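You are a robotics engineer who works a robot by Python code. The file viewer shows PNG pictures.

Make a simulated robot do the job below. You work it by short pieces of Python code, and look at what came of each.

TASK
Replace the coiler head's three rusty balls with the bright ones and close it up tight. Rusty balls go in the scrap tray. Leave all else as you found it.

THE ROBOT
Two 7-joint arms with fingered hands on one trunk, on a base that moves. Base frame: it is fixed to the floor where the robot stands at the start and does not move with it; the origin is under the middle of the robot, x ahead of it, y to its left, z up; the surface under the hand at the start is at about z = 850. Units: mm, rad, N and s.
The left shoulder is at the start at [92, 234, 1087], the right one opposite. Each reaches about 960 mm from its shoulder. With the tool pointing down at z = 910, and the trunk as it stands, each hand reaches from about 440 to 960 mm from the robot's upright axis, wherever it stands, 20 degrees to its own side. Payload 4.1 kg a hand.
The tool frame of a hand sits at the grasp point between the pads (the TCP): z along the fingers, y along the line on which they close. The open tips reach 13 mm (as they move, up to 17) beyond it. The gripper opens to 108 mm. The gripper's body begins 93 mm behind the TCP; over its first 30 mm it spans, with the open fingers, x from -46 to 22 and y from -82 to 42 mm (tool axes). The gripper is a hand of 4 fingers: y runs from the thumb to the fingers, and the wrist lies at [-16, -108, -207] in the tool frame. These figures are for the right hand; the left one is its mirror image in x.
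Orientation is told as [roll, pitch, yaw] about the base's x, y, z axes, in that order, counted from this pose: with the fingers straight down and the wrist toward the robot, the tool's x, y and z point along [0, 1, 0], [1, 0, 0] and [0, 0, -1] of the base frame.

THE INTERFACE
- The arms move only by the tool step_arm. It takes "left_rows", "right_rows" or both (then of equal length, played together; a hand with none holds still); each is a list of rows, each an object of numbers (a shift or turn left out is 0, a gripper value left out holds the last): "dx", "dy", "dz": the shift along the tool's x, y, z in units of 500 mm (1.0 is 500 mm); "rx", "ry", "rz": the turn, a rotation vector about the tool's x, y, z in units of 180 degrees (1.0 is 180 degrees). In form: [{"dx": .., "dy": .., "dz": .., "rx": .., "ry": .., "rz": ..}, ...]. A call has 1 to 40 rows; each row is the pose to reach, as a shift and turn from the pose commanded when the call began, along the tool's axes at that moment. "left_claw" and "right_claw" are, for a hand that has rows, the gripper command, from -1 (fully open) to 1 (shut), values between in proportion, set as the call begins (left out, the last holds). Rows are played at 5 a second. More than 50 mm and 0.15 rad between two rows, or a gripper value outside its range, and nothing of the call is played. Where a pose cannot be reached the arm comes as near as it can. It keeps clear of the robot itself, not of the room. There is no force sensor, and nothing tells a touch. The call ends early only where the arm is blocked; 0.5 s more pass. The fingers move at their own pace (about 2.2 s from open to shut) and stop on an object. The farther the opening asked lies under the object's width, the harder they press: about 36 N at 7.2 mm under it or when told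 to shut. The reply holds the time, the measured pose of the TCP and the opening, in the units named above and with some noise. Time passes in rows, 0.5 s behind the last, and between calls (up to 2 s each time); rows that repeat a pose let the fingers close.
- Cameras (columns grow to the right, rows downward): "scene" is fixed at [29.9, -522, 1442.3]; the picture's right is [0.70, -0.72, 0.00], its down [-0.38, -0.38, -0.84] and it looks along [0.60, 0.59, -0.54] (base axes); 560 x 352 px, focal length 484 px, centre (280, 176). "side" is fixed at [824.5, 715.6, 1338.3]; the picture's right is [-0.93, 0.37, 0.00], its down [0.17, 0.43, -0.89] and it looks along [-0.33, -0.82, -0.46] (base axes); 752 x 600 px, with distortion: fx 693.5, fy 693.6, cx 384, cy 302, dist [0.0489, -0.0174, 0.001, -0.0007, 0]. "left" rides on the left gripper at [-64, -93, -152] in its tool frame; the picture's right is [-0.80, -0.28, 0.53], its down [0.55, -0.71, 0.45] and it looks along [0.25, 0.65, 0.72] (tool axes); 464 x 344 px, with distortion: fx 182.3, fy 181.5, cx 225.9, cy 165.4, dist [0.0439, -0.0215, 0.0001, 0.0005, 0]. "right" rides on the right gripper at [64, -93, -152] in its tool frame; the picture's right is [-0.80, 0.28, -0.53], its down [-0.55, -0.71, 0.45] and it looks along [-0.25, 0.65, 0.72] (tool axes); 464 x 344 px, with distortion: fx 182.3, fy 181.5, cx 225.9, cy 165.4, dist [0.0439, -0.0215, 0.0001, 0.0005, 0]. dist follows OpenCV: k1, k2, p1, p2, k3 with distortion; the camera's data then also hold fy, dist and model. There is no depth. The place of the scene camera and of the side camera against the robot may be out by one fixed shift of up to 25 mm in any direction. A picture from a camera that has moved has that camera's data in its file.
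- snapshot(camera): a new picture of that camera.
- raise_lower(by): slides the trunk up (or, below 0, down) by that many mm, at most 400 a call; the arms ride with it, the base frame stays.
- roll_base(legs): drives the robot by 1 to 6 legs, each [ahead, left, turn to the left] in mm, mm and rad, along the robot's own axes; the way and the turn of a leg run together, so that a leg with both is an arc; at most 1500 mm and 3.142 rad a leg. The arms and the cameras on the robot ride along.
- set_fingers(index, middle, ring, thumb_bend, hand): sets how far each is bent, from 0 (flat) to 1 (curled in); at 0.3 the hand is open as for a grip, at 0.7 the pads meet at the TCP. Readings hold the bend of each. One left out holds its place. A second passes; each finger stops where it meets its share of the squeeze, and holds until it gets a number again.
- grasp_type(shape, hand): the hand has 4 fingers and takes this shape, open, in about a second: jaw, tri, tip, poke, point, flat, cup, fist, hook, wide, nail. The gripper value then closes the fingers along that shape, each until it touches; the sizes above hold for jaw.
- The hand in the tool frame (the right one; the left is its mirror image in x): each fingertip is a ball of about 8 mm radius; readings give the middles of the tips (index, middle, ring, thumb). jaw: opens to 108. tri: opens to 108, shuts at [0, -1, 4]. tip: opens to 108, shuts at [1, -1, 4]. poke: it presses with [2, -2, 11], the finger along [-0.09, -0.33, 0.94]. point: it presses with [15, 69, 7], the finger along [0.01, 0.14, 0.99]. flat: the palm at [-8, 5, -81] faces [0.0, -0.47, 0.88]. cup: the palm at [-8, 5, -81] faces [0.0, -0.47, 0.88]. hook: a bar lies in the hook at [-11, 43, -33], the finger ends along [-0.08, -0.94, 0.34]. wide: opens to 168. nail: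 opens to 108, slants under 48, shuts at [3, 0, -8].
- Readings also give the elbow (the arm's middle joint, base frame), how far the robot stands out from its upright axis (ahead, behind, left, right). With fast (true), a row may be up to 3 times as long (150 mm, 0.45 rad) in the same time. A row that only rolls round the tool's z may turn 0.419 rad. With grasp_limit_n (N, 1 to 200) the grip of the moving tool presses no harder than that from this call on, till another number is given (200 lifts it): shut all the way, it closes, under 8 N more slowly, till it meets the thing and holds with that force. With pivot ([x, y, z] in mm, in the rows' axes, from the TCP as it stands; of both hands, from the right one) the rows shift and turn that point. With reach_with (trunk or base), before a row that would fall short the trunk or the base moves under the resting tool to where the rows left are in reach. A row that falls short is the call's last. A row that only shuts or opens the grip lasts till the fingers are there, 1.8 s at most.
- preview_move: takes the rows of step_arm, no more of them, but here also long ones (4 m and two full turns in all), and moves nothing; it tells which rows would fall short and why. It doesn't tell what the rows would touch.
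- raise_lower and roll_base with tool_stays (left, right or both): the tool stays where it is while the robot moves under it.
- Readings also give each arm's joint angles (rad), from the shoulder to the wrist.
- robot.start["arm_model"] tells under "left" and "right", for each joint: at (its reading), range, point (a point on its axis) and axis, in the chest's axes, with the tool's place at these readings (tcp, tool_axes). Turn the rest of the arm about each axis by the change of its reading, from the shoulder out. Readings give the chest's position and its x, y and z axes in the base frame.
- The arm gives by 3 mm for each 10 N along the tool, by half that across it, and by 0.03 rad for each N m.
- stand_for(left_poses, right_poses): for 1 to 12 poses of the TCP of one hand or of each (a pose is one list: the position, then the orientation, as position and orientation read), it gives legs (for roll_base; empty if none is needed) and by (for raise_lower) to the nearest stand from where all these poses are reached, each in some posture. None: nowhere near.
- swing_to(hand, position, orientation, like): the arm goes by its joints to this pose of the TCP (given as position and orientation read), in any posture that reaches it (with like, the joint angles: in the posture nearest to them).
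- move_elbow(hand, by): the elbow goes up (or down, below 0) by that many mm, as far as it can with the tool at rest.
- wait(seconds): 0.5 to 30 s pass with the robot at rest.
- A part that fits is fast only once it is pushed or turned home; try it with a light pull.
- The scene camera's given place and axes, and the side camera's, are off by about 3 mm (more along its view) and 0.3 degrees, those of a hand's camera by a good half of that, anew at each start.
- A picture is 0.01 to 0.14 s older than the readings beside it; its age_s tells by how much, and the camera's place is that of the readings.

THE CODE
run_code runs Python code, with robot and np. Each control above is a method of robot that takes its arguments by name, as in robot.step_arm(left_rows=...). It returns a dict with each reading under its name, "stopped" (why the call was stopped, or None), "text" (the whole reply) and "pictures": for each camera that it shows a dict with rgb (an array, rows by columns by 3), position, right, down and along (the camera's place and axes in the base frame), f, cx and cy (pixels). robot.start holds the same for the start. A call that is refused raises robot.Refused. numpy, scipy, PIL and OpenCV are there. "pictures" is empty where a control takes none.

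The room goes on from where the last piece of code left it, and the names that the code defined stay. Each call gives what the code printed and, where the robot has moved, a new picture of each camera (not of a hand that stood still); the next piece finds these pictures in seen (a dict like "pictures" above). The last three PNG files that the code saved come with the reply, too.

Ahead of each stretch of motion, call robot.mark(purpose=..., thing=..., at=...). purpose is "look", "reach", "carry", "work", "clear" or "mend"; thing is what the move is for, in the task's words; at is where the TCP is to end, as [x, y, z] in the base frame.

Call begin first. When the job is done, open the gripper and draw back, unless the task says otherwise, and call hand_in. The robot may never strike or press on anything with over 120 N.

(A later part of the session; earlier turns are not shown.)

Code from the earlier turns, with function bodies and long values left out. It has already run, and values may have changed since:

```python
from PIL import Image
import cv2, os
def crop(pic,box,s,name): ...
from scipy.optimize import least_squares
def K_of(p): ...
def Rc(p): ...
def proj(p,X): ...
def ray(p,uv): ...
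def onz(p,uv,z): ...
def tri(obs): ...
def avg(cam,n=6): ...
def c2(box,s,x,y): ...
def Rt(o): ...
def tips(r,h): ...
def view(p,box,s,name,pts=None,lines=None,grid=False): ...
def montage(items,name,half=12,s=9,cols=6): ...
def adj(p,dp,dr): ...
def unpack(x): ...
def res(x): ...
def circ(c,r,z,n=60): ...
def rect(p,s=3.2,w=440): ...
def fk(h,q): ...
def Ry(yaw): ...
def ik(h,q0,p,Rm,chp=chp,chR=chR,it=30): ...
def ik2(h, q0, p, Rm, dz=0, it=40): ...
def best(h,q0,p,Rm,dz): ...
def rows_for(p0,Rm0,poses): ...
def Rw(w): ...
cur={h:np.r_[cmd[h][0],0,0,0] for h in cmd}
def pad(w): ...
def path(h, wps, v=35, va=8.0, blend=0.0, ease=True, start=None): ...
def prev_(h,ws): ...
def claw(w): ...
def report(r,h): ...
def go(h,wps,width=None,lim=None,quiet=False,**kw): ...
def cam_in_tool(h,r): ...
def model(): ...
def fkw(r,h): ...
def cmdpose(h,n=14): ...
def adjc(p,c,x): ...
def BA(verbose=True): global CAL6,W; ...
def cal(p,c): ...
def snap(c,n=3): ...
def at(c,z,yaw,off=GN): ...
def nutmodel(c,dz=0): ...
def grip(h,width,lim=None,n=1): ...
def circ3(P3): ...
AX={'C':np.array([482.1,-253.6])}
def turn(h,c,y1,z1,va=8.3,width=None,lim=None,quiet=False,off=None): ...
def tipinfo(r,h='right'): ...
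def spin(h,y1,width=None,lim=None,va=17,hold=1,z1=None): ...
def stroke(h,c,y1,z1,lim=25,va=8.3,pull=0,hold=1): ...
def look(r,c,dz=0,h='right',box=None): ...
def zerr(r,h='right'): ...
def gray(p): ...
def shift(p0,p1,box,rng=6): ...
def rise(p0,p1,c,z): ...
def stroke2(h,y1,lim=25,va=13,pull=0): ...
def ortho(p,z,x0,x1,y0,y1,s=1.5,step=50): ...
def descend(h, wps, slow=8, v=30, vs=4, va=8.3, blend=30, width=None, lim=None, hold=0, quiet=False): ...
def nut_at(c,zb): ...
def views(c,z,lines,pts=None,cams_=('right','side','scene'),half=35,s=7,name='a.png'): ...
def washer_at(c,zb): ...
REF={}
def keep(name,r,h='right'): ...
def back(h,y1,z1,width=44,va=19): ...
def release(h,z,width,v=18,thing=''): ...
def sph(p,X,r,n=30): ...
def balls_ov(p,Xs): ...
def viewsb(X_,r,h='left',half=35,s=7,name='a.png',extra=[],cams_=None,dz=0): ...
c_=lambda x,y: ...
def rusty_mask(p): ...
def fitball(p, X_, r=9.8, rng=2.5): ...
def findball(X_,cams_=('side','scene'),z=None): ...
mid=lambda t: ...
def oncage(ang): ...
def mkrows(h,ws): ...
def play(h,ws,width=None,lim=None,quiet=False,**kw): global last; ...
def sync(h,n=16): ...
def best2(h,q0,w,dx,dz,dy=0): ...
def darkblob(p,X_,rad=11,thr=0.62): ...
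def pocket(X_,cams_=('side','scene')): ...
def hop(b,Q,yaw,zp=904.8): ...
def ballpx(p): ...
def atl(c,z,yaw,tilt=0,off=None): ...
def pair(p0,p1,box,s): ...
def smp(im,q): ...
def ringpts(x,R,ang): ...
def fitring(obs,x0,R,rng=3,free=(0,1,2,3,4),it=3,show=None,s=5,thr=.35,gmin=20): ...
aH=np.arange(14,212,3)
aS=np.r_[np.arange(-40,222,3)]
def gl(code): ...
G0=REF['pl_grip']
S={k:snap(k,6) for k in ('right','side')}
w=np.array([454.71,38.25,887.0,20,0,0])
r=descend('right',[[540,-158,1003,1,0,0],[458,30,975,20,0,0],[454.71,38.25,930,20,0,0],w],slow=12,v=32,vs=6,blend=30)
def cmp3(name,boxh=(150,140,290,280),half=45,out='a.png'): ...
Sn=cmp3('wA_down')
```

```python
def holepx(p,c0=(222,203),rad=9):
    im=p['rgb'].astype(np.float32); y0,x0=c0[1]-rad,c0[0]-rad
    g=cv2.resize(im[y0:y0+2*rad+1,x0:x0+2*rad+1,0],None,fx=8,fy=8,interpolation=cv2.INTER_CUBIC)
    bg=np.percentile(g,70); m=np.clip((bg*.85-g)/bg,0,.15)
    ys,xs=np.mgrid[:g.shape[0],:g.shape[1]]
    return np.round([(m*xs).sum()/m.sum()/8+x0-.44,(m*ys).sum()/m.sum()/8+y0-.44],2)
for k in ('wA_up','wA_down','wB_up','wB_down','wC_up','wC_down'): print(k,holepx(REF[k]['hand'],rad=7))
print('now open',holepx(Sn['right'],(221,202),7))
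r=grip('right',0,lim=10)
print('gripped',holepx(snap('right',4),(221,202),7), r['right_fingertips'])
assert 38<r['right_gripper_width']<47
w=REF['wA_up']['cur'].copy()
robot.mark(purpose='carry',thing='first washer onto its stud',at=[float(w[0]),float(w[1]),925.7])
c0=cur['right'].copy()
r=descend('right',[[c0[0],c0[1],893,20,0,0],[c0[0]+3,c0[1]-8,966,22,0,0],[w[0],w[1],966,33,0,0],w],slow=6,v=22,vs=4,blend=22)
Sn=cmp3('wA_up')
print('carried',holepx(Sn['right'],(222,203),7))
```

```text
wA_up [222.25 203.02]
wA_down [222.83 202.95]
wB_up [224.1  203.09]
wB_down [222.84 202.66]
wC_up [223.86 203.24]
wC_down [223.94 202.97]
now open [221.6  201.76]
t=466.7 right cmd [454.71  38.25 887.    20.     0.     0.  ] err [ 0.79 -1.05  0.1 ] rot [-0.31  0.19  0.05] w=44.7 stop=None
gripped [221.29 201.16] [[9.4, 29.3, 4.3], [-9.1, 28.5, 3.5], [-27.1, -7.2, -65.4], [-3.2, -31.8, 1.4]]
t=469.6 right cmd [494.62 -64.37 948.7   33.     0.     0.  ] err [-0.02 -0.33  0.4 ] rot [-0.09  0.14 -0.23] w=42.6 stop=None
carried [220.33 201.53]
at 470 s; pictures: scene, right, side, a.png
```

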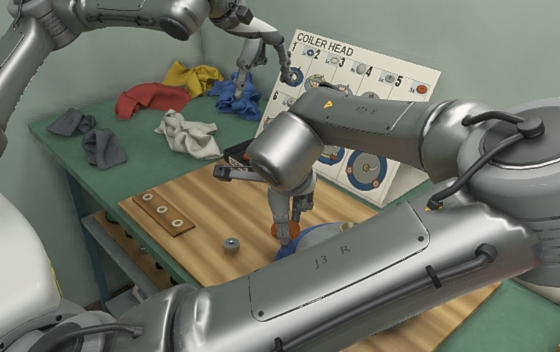

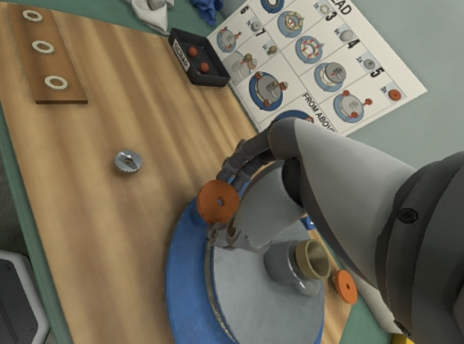

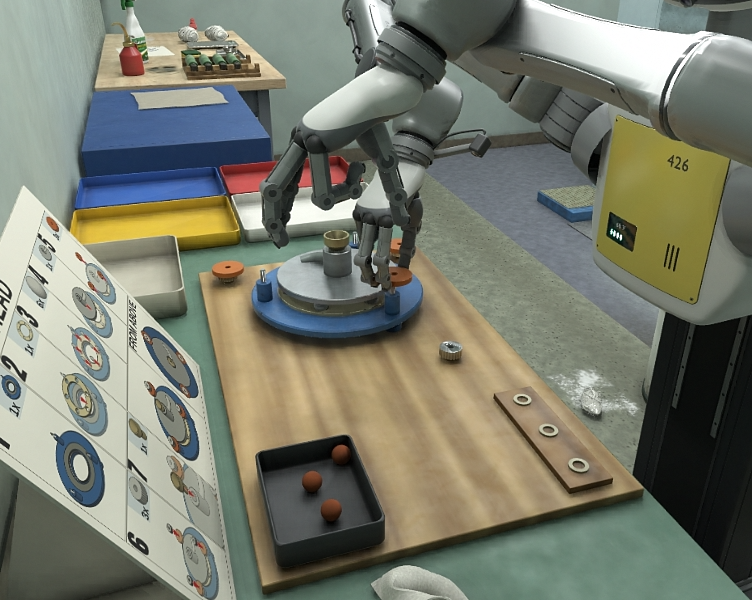

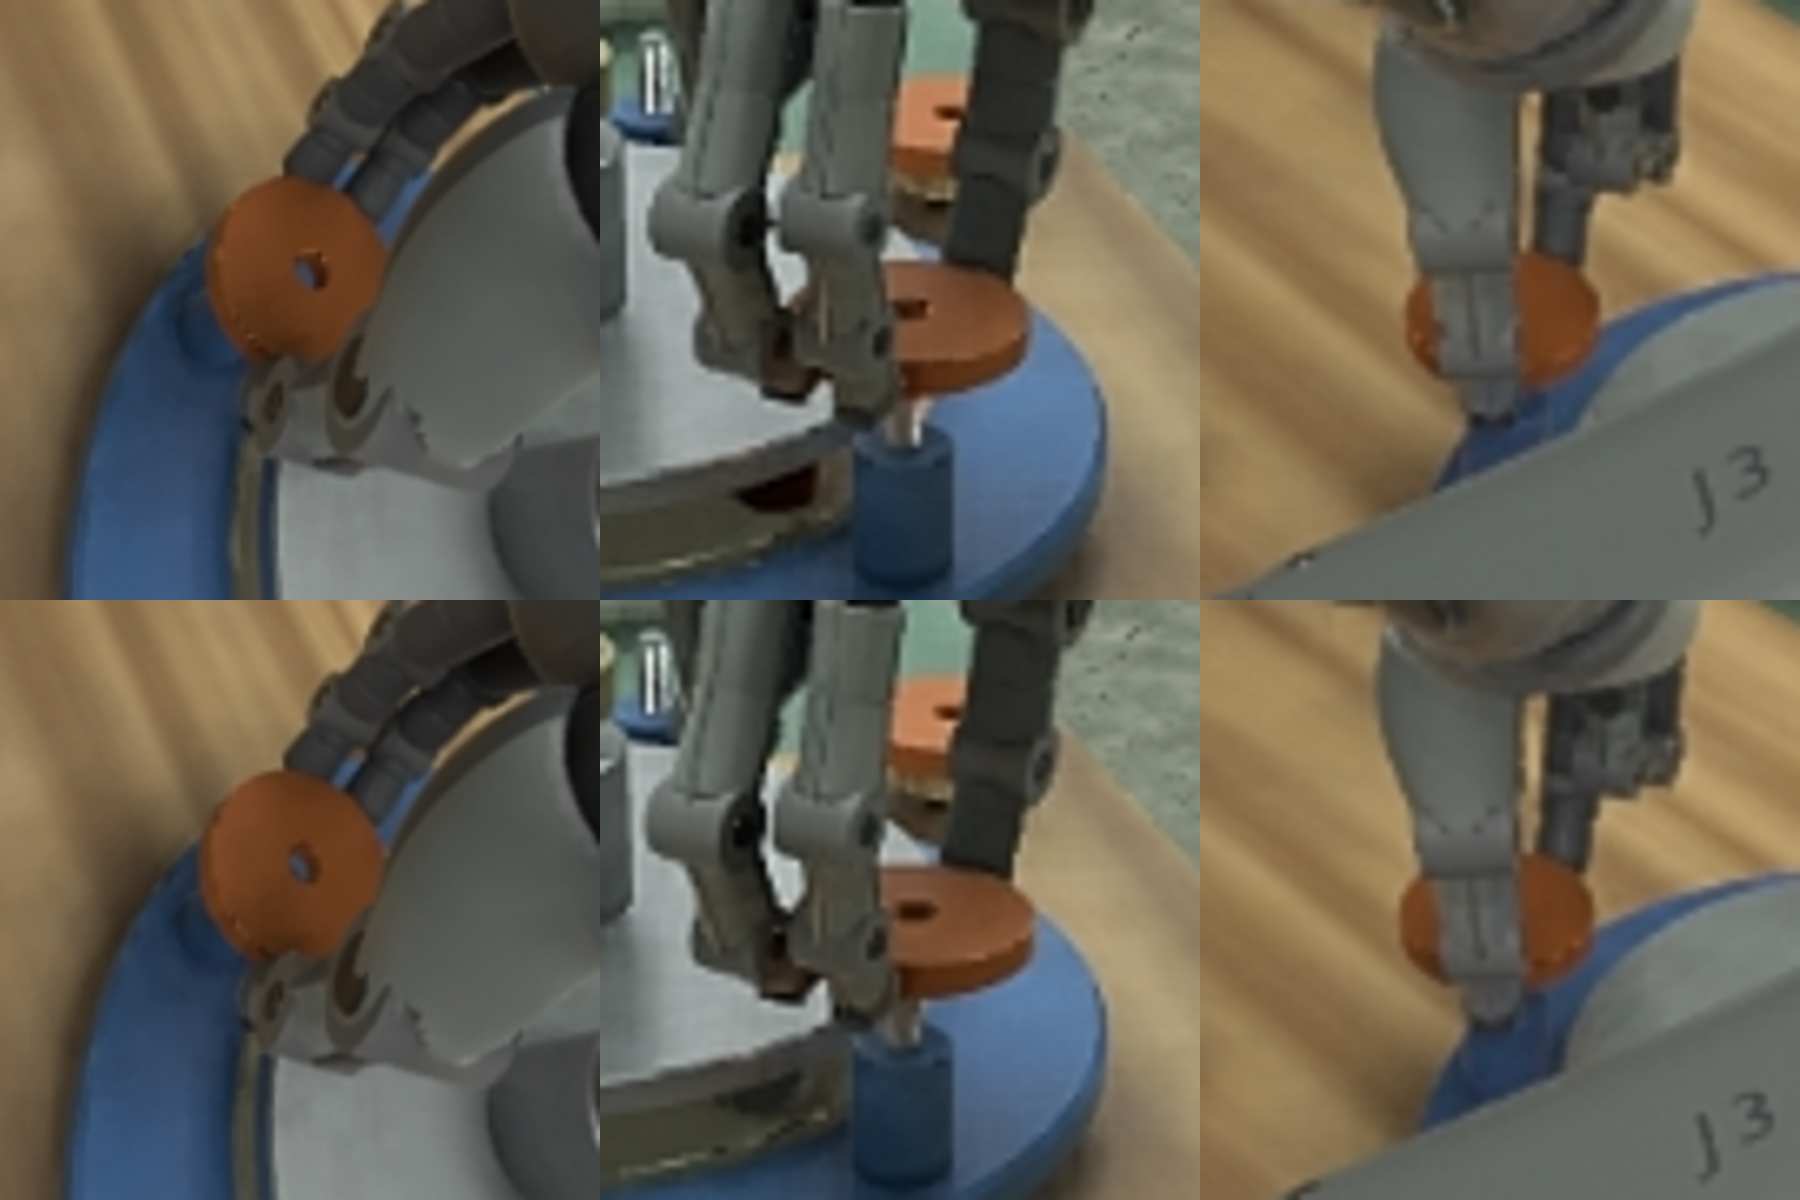

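```python
def orange(p):
    im=p['rgb'].astype(np.float32); return (im[...,0]-.5*(im[...,1]+im[...,2]))/(im.sum(2)/3+25)
def silfit(obs,x0,R=24.8,th=7.4,free=(0,1,2),show=None,thr=.16):
    # fit an upright disc (top centre x0) to the orange outline
    x=np.array(x0,float); free=list(free); ang=np.radians(np.arange(0,360,6))
    for it in range(3):
        data=[]
        for p,ban in obs:
            o=cv2.GaussianBlur(orange(p),(0,0),.3); im=p['rgb'].astype(np.float32)
            loc=[]
            for dz in (0,-th):
                loc.append(np.c_[R*np.cos(ang),R*np.sin(ang),0*ang+dz])
            loc=np.vstack(loc); uv=proj(p,x+loc)
            hull=cv2.convexHull(uv.astype(np.float32),returnPoints=False)[:,0]
            loc=loc[hull]; uv=uv[hull]
            t=np.roll(uv,-1,0)-np.roll(uv,1,0); t/=np.linalg.norm(t,axis=1)[:,None]; n=np.c_[t[:,1],-t[:,0]]; n*=np.sign(((uv-uv.mean(0))*n).sum(1))[:,None]
            ds=np.arange(-3,3.01,.1)
            C=np.array([smp(im,uv+d*n) for d in ds])            # colour profile
            cin,cout=C[:6].mean(0),C[-6:].mean(0)
            al=((C-cout)*(cin-cout)).sum(2)/np.maximum(((cin-cout)**2).sum(1),1)
            e=ds[np.argmax(al<.5,axis=0)]
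            oin=smp(o,uv-2.7*n); oout=smp(o,uv+2.7*n)
            ok=(oin>.3)&(oin-oout>thr)&(np.abs(e)<2.3)
            if ban is not None: ok&=~ban(np.degrees(np.arctan2(-n[:,1],n[:,0])))
            data.append((p,loc[ok],(uv+e[:,None]*n)[ok],n[ok]))
        def f(v):
            y=x.copy(); y[free]=v
            return np.concatenate([((proj(p,y+l)-q)*n).sum(1) for p,l,q,n in data if len(l)])
        so=least_squares(f,x[free],loss='cauchy',f_scale=.35); x[free]=so.x
    if show:
        ims=[]
        for p,l,q,n in data:
            u=proj(p,x)[0].astype(int); ims.append(view(p,(u[0]-30,u[1]-30,u[0]+30,u[1]+30),9,None,lines=[x+l] if len(l) else None))
        Image.fromarray(np.hstack(ims)).save(show)
    return x,np.round(np.median(np.abs(so.fun)),2),[len(d[1]) for d in data]
for nm,z in (('wA_open',925.6),('wA_grip',925.6),('wA_up',948.6)):
    q=REF[nm]; print(nm,silfit([(q['side'],None),(q['scene'],None)],[494.8,-65.2,z],show='b.png'),silfit([(q['hand'],None)],[494.8,-65.2,z],free=(0,1)))
print('now',silfit([(Sn['side'],None),(Sn['scene'],None)],[494,-63.2,948.6],show='c.png'),silfit([(Sn['right'],None)],[494,-63.2,948.6],free=(0,1)))
q=REF['wA_up']
print('hand bg',[shift(q['hand'],Sn['right'],bx,4) for bx in ((160,230,205,300),(165,185,197,235))])
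print('hand washer',shift(q['hand'],Sn['right'],(203,190,232,216),4))
```

```text
wA_open (array([494.2 , -65.04, 925.45]), np.float64(0.19), [34, 35]) (array([495.47, -65.42, 925.6 ]), np.float64(0.31), [50])
wA_grip (array([494.24, -65.31, 925.18]), np.float64(0.22), [29, 36]) (array([495.21, -65.82, 925.6 ]), np.float64(0.39), [41])
wA_up (array([493.66, -64.06, 948.25]), np.float64(0.21), [33, 37]) (array([496.13, -65.28, 948.6 ]), np.float64(0.28), [42])
now (array([492.81, -63.16, 947.95]), np.float64(0.2), [35, 39]) (array([494.6 , -65.15, 948.6 ]), np.float64(0.15), [45])
hand bg [(array([ 0.  , -0.62]), 0.9874482750892639), (array([-0.25, -0.38]), 0.9954817295074463)]
hand washer (array([-1.62, -1.75]), 0.8363158106803894)
at 470 s; pictures: b.png, c.png
```

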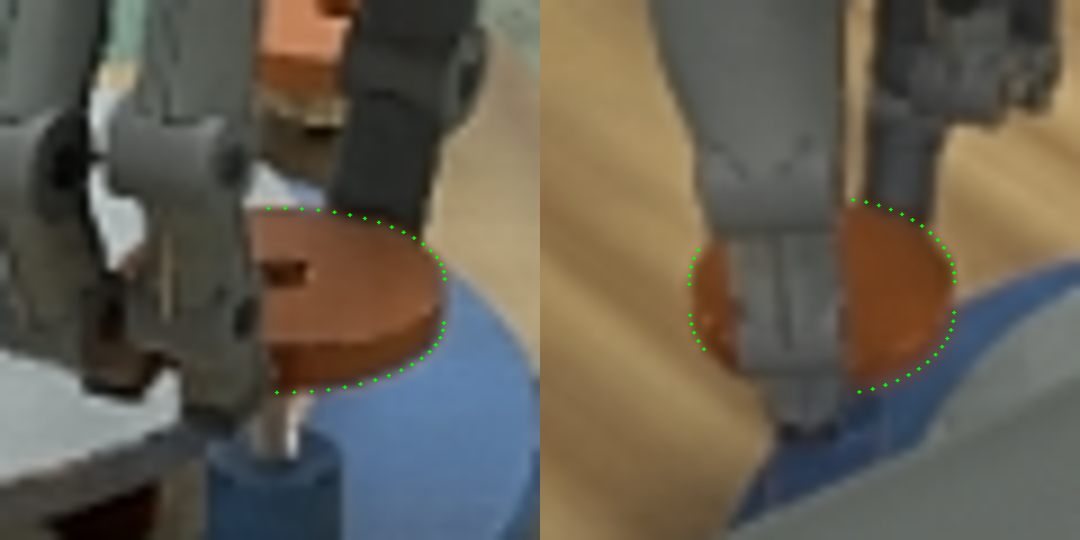

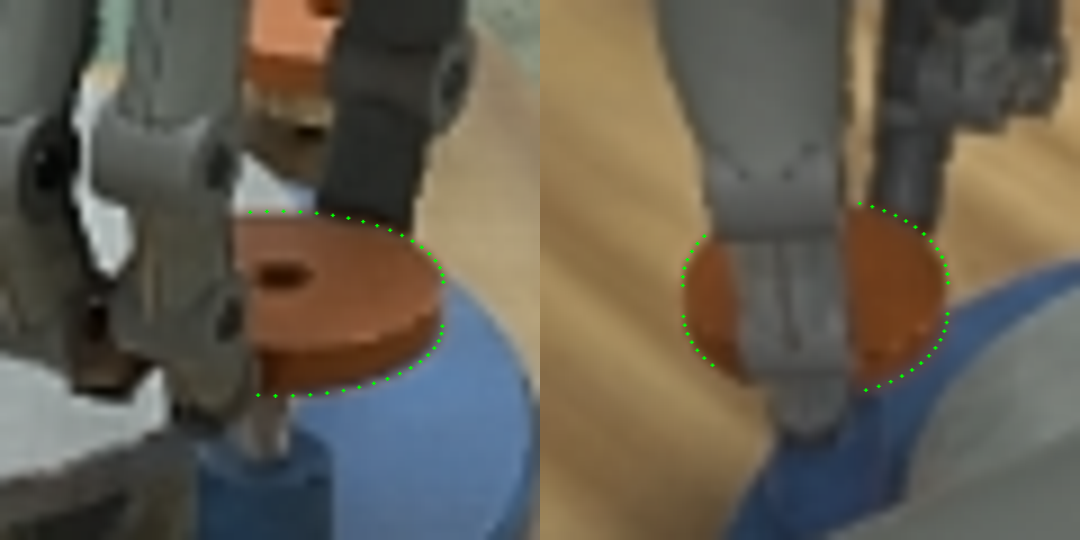

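```python
def seat(dx,dy,z=925.8,v=3.5):
    w=cur['right'].copy(); w[0]+=dx; w[1]+=dy; w[2]-=1.5
    e=w.copy(); e[2]=z
    return play('right',[w]+path('right',[e],v=v,ease=False,start=w))
r=seat(1.4,-1.8)
print(zerr(r))
Sn=cmp3('wA_grip')
print('now',silfit([(Sn['side'],None),(Sn['scene'],None)],[494.2,-65.1,925.5],show='c.png'))
```

```text
t=472.1 right cmd [496.02 -66.17 925.8   33.     0.     0.  ] err [-0.32  0.47  0.1 ] rot [-0.09  0.14 -0.28] w=42.6 stop=None
(np.float64(0.10000000000002274), np.float64(0.6000000000001364))
now (array([494.49, -64.41, 925.83]), np.float64(0.2), [30, 37])
at 472 s; pictures: scene, right, side, a.png, c.png
```

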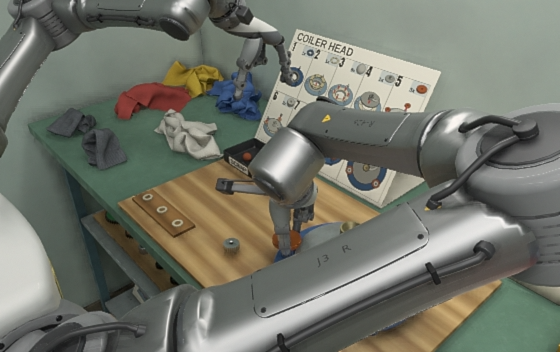

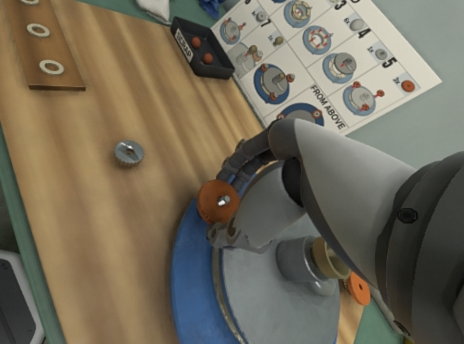

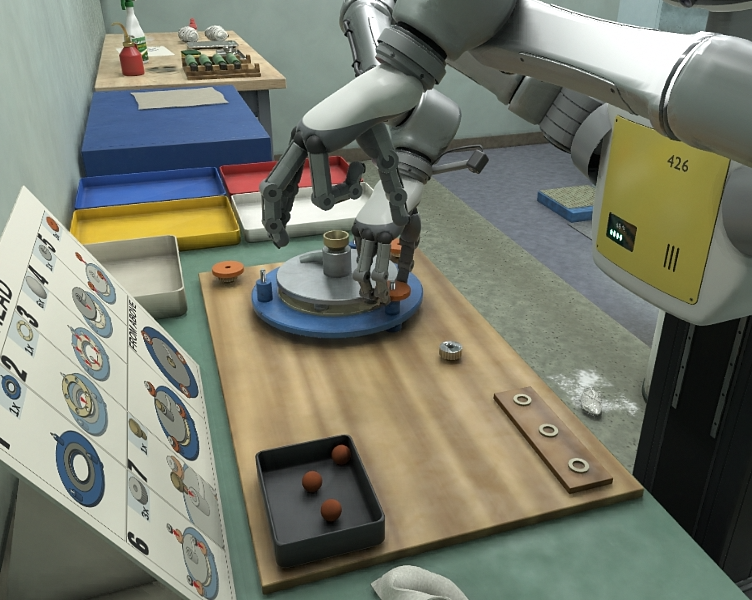

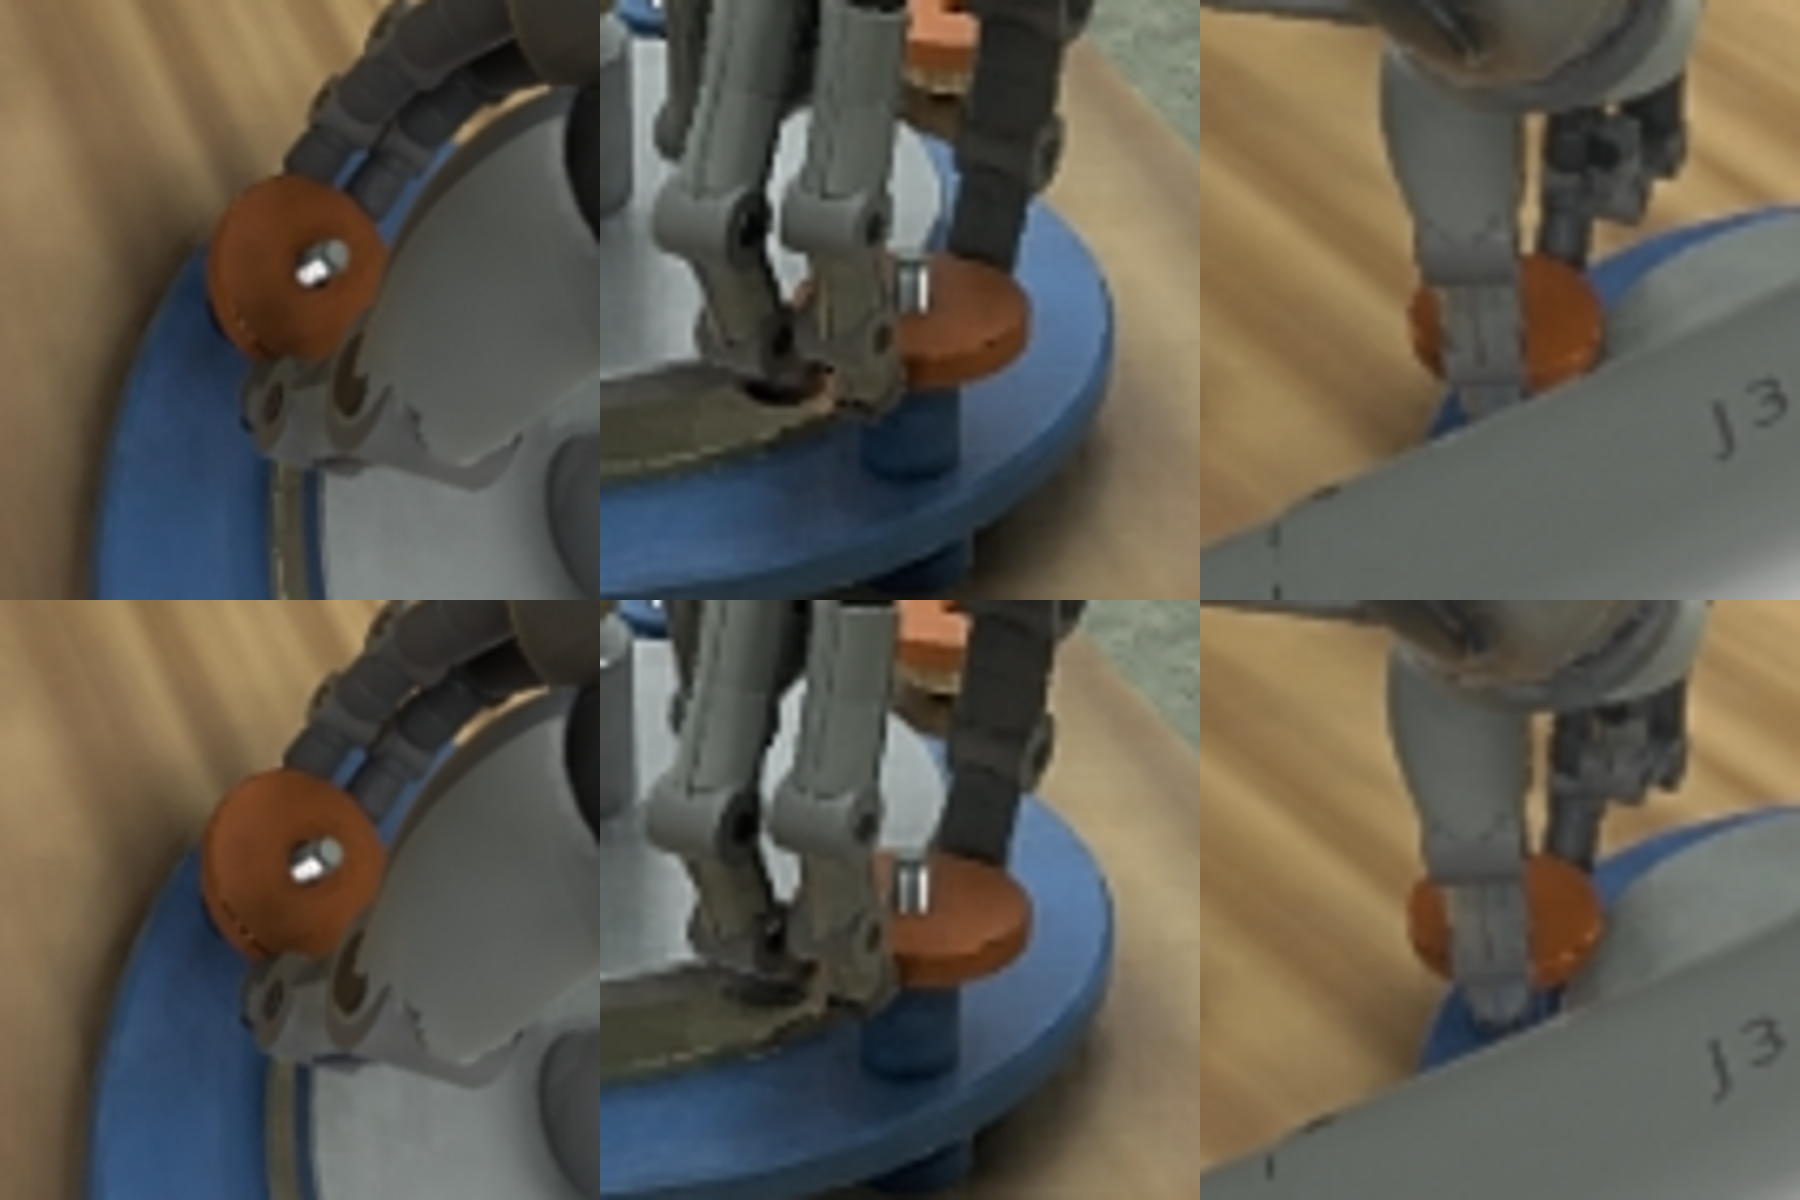

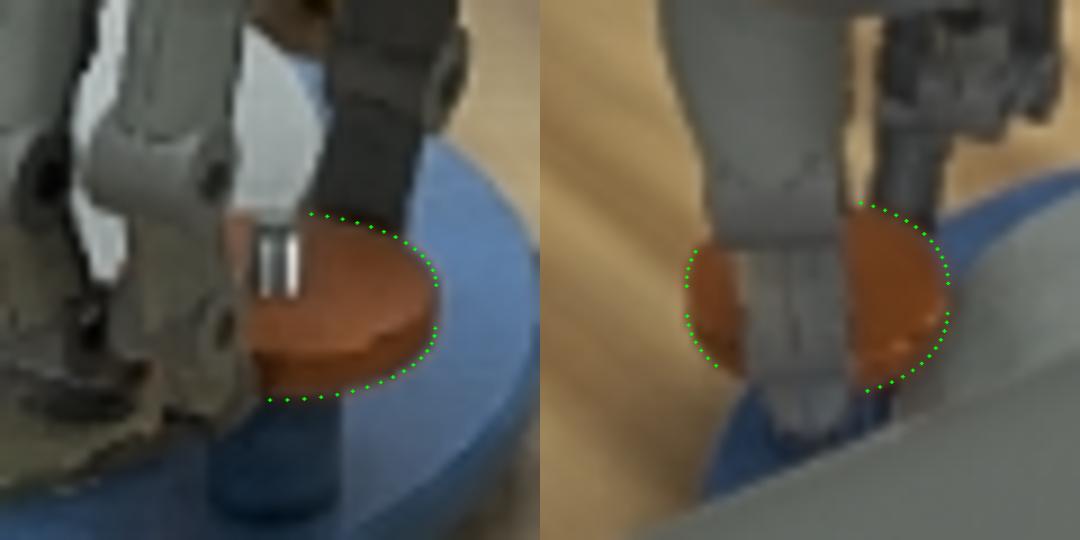

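```python
r=release('right',956,64,thing='first washer')
w=np.array([386.1,-289.9,886.3,-214,0,0])
robot.mark(purpose='reach',thing='second washer',at=[float(x) for x in w[:3]])
c0=cur['right'].copy()
r=descend('right',[[c0[0]-8,c0[1]-4,978,20,0,0],[400,-270,975,-195,0,0],[386.1,-289.9,935,-214,0,0],w],slow=12,v=32,vs=6,blend=30,width=66)
print(zerr(r))
Sn=cmp3('wC_down')
print('now open',holepx(Sn['right'],(222,202),7))
print('A',silfit([(Sn['side'],None),(Sn['scene'],None)],[494.2,-65.1,925.5],show='c.png'))
```

```text
t=481.7 right cmd [ 386.1 -289.9  886.3 -214.     0.     0. ] err [-0.4 -1.9 -1.1] rot [-0.02 -0.13 -0.01] w=64.7 stop=None
(np.float64(-1.099999999999909), np.float64(-1.099999999999909))
now open [225.46 201.86]
A (array([494.46, -64.7 , 925.43]), np.float64(0.1), [59, 62])
at 482 s; pictures: scene, right, side, a.png, c.png
```

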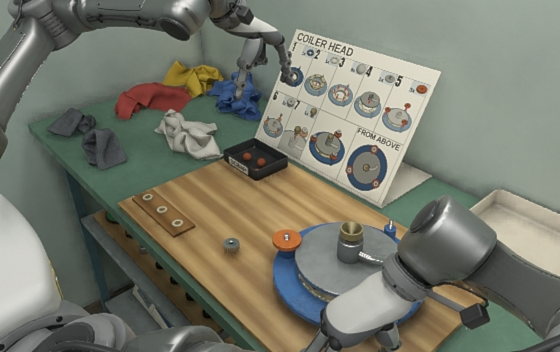

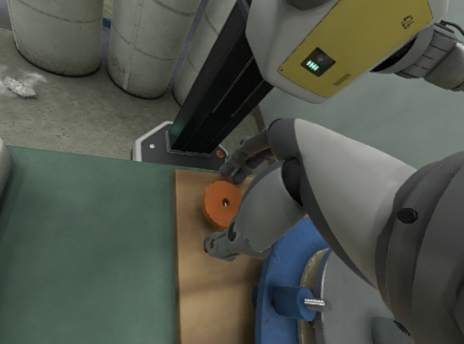

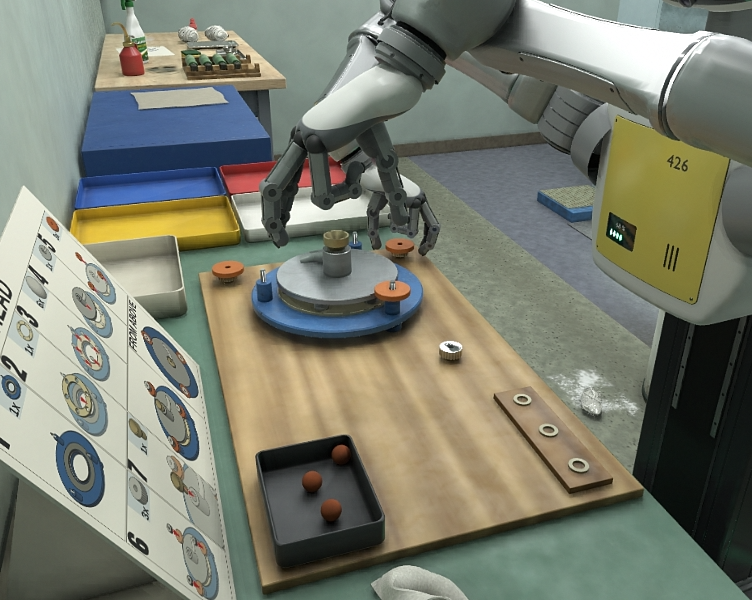

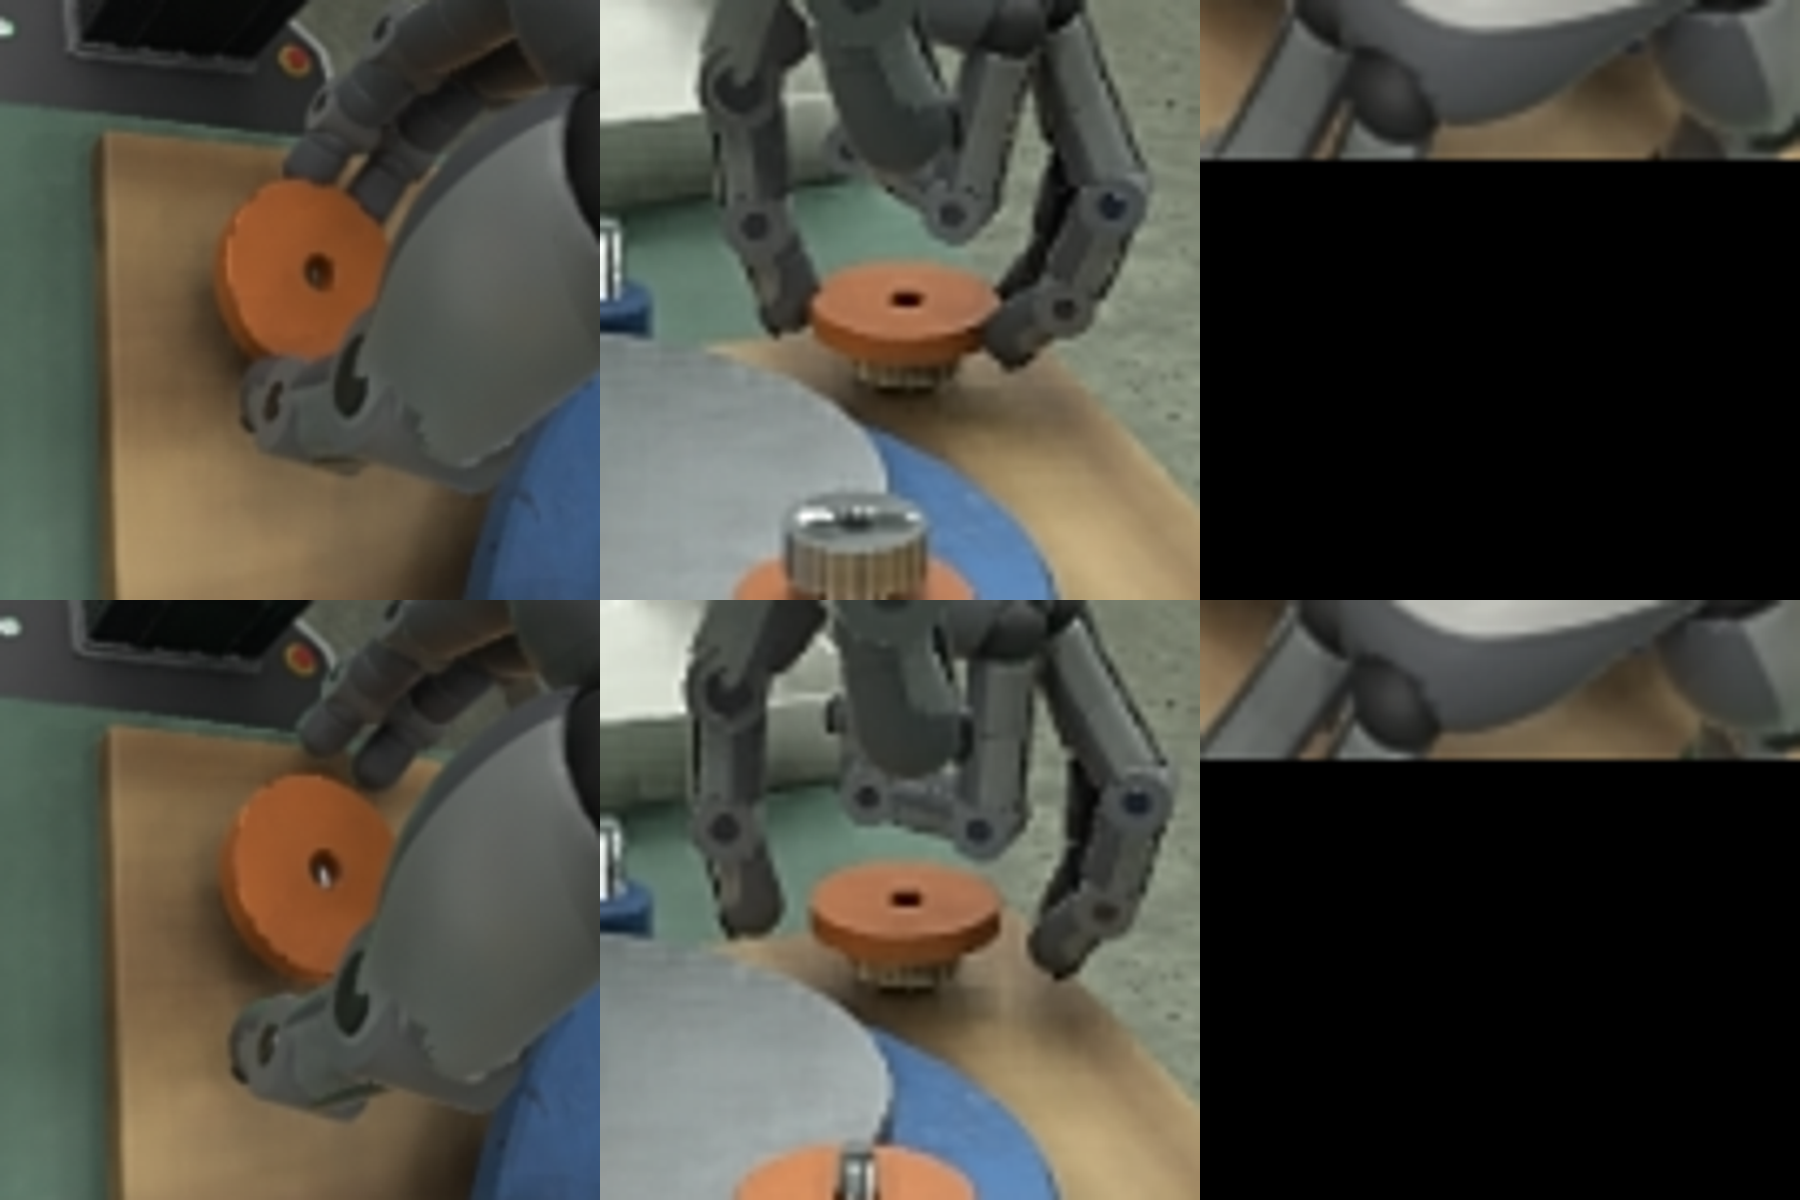

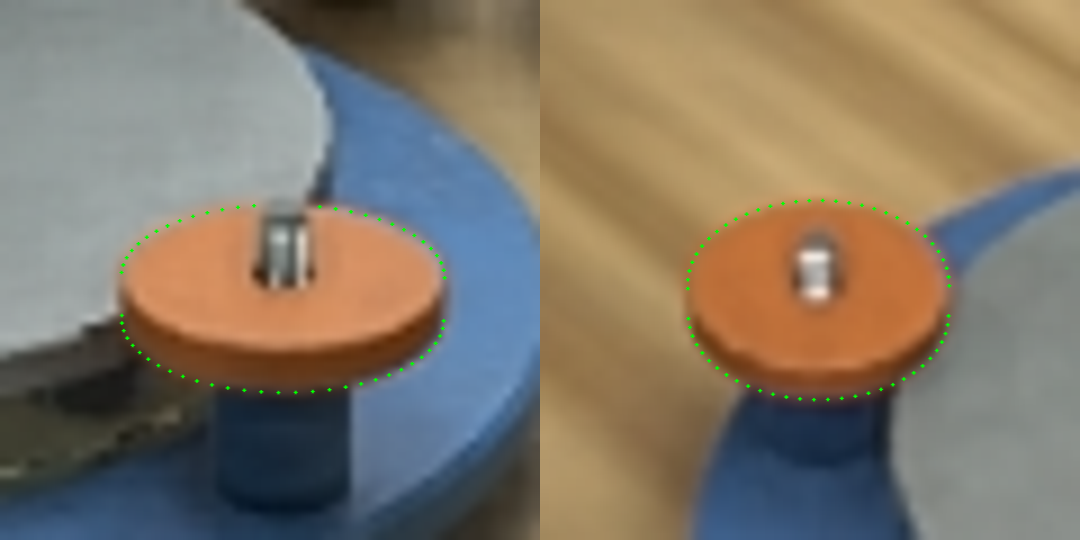

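```python
w=cur['right']+[0.3,1.2,0.9,0,0,0]
r=play('right',[w,w],width=0,lim=10)
print('gripped',holepx(snap('right',4),(223,202),7), r['right_fingertips'])
assert 38<r['right_gripper_width']<47
w=REF['wC_up']['cur']+[0.3,0.8,0.5,0,0,0]
robot.mark(purpose='carry',thing='second washer onto its stud',at=[float(w[0]),float(w[1]),925.7])
c0=cur['right'].copy()
r=descend('right',[[c0[0],c0[1],893,-214,0,0],[c0[0]+6,c0[1]+2,966,-213,0,0],[w[0],w[1],966,-208,0,0],w],slow=6,v=22,vs=4,blend=22)
Sn=cmp3('wC_up')
print('carried',holepx(Sn['right'],(223,203),7))
def wcheck(L_,Sn):
    c=AX[L_]
    for nm,z in (('open',925.6),('grip',925.6),('up',948.6)):
        q=REF['w'+L_+'_'+nm]; print(nm,silfit([(q['side'],None),(q['scene'],None)],[c[0],c[1],z],show='b.png'),silfit([(q['hand'],None)],[c[0],c[1],z],free=(0,1)))
    print('now',silfit([(Sn['side'],None),(Sn['scene'],None)],[c[0],c[1],948.6],show='c.png'),silfit([(Sn['right'],None)],[c[0],c[1],948.6],free=(0,1)))
wcheck('C',Sn)
```

```text
t=482.5 right cmd [ 386.4 -288.7  887.2 -214.     0.     0. ] err [ 1.4 -0.6 -0.6] rot [-0.02 -0.13 -0.01] w=48.9 stop=None
gripped [223.84 200.79] [[8.6, 31.2, 4.1], [-9.2, 30.8, 4.0], [-26.8, -7.7, -60.1], [-2.6, -32.0, 2.7]]
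Traceback (most recent call last):
  File "code117", line 5, in <module>
    assert 38<r['right_gripper_width']<47
           ^^^^^^^^^^^^^^^^^^^^^^^^^^^^^^
AssertionError
at 482 s; pictures: scene, right, side
```

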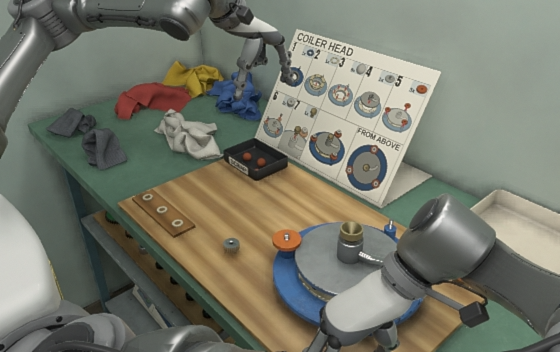

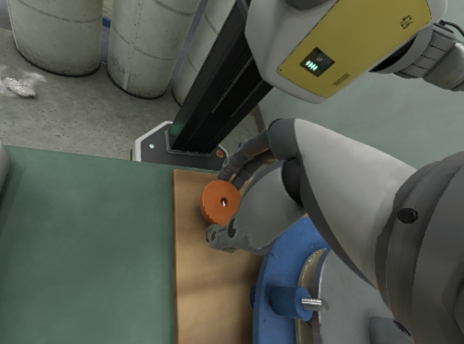

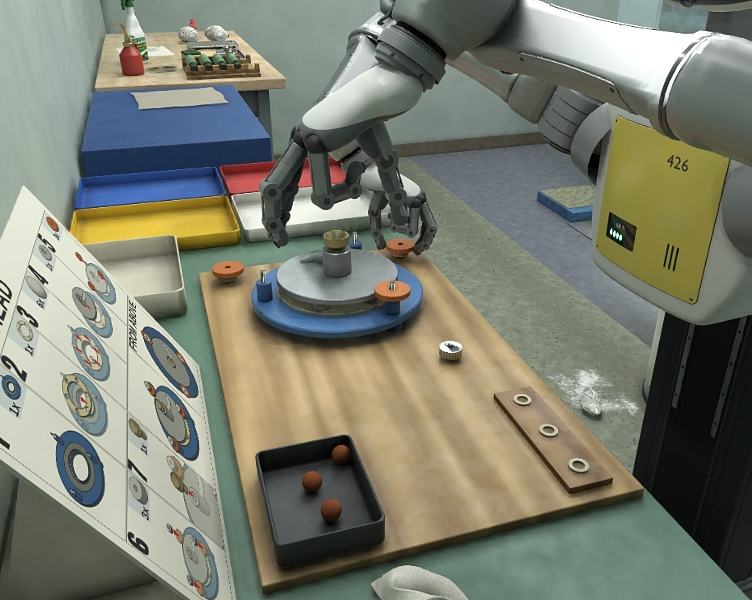

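```python
r=grip('right',0,lim=10)
print('gripped',holepx(snap('right',4),(223,202),7), r['right_fingertips'])
assert 38<r['right_gripper_width']<47
w=REF['wC_up']['cur']+[0.3,0.8,0.5,0,0,0]
robot.mark(purpose='carry',thing='second washer onto its stud',at=[float(w[0]),float(w[1]),925.7])
c0=cur['right'].copy()
r=descend('right',[[c0[0],c0[1],893,-214,0,0],[c0[0]+6,c0[1]+2,966,-213,0,0],[w[0],w[1],966,-208,0,0],w],slow=6,v=22,vs=4,blend=22)
Sn=cmp3('wC_up')
print('carried',holepx(Sn['right'],(223,203),7))
def wcheck(L_,Sn):
    c=AX[L_]
    for nm,z in (('open',925.6),('grip',925.6),('up',948.6)):
        q=REF['w'+L_+'_'+nm]; print(nm,silfit([(q['side'],None),(q['scene'],None)],[c[0],c[1],z],show='b.png'),silfit([(q['hand'],None)],[c[0],c[1],z],free=(0,1)))
    print('now',silfit([(Sn['side'],None),(Sn['scene'],None)],[c[0],c[1],948.6],show='c.png'),silfit([(Sn['right'],None)],[c[0],c[1],948.6],free=(0,1)))
wcheck('C',Sn)
```

```text
t=483.2 right cmd [ 386.4 -288.7  887.2 -214.     0.     0. ] err [ 1.4 -0.6 -0.7] rot [-0.02 -0.13 -0.01] w=43.5 stop=None
gripped [223.82 201.07] [[10.7, 28.4, 3.6], [-9.2, 29.4, 3.5], [-26.7, -7.7, -63.4], [-1.6, -29.9, 2.8]]
t=486.1 right cmd [ 481.56 -253.07  949.2  -208.      0.      0.  ] err [-0.36 -0.13  0.6 ] rot [-0.23  0.06 -0.17] w=41.8 stop=None
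carried [223.8  201.97]
open (array([ 490.43, -230.86,  935.38]), np.float64(0.06), [34, 0]) (array([ 481.76, -252.75,  925.6 ]), np.float64(0.22), [47])
grip (array([ 499.22, -207.56,  945.57]), np.float64(0.21), [34, 0]) (array([ 481.48, -252.53,  925.6 ]), np.float64(0.24), [38])
up (array([ 435.08, -384.92,  898.97]), np.float64(0.43), [52, 0]) (array([ 481.13, -251.17,  948.6 ]), np.float64(0.24), [37])
now (array([ 498.8 , -208.93,  969.23]), np.float64(0.55), [62, 0]) (array([ 480.41, -250.62,  948.6 ]), np.float64(0.13), [39])
at 486 s; pictures: scene, right, side, a.png, b.png, c.png
```

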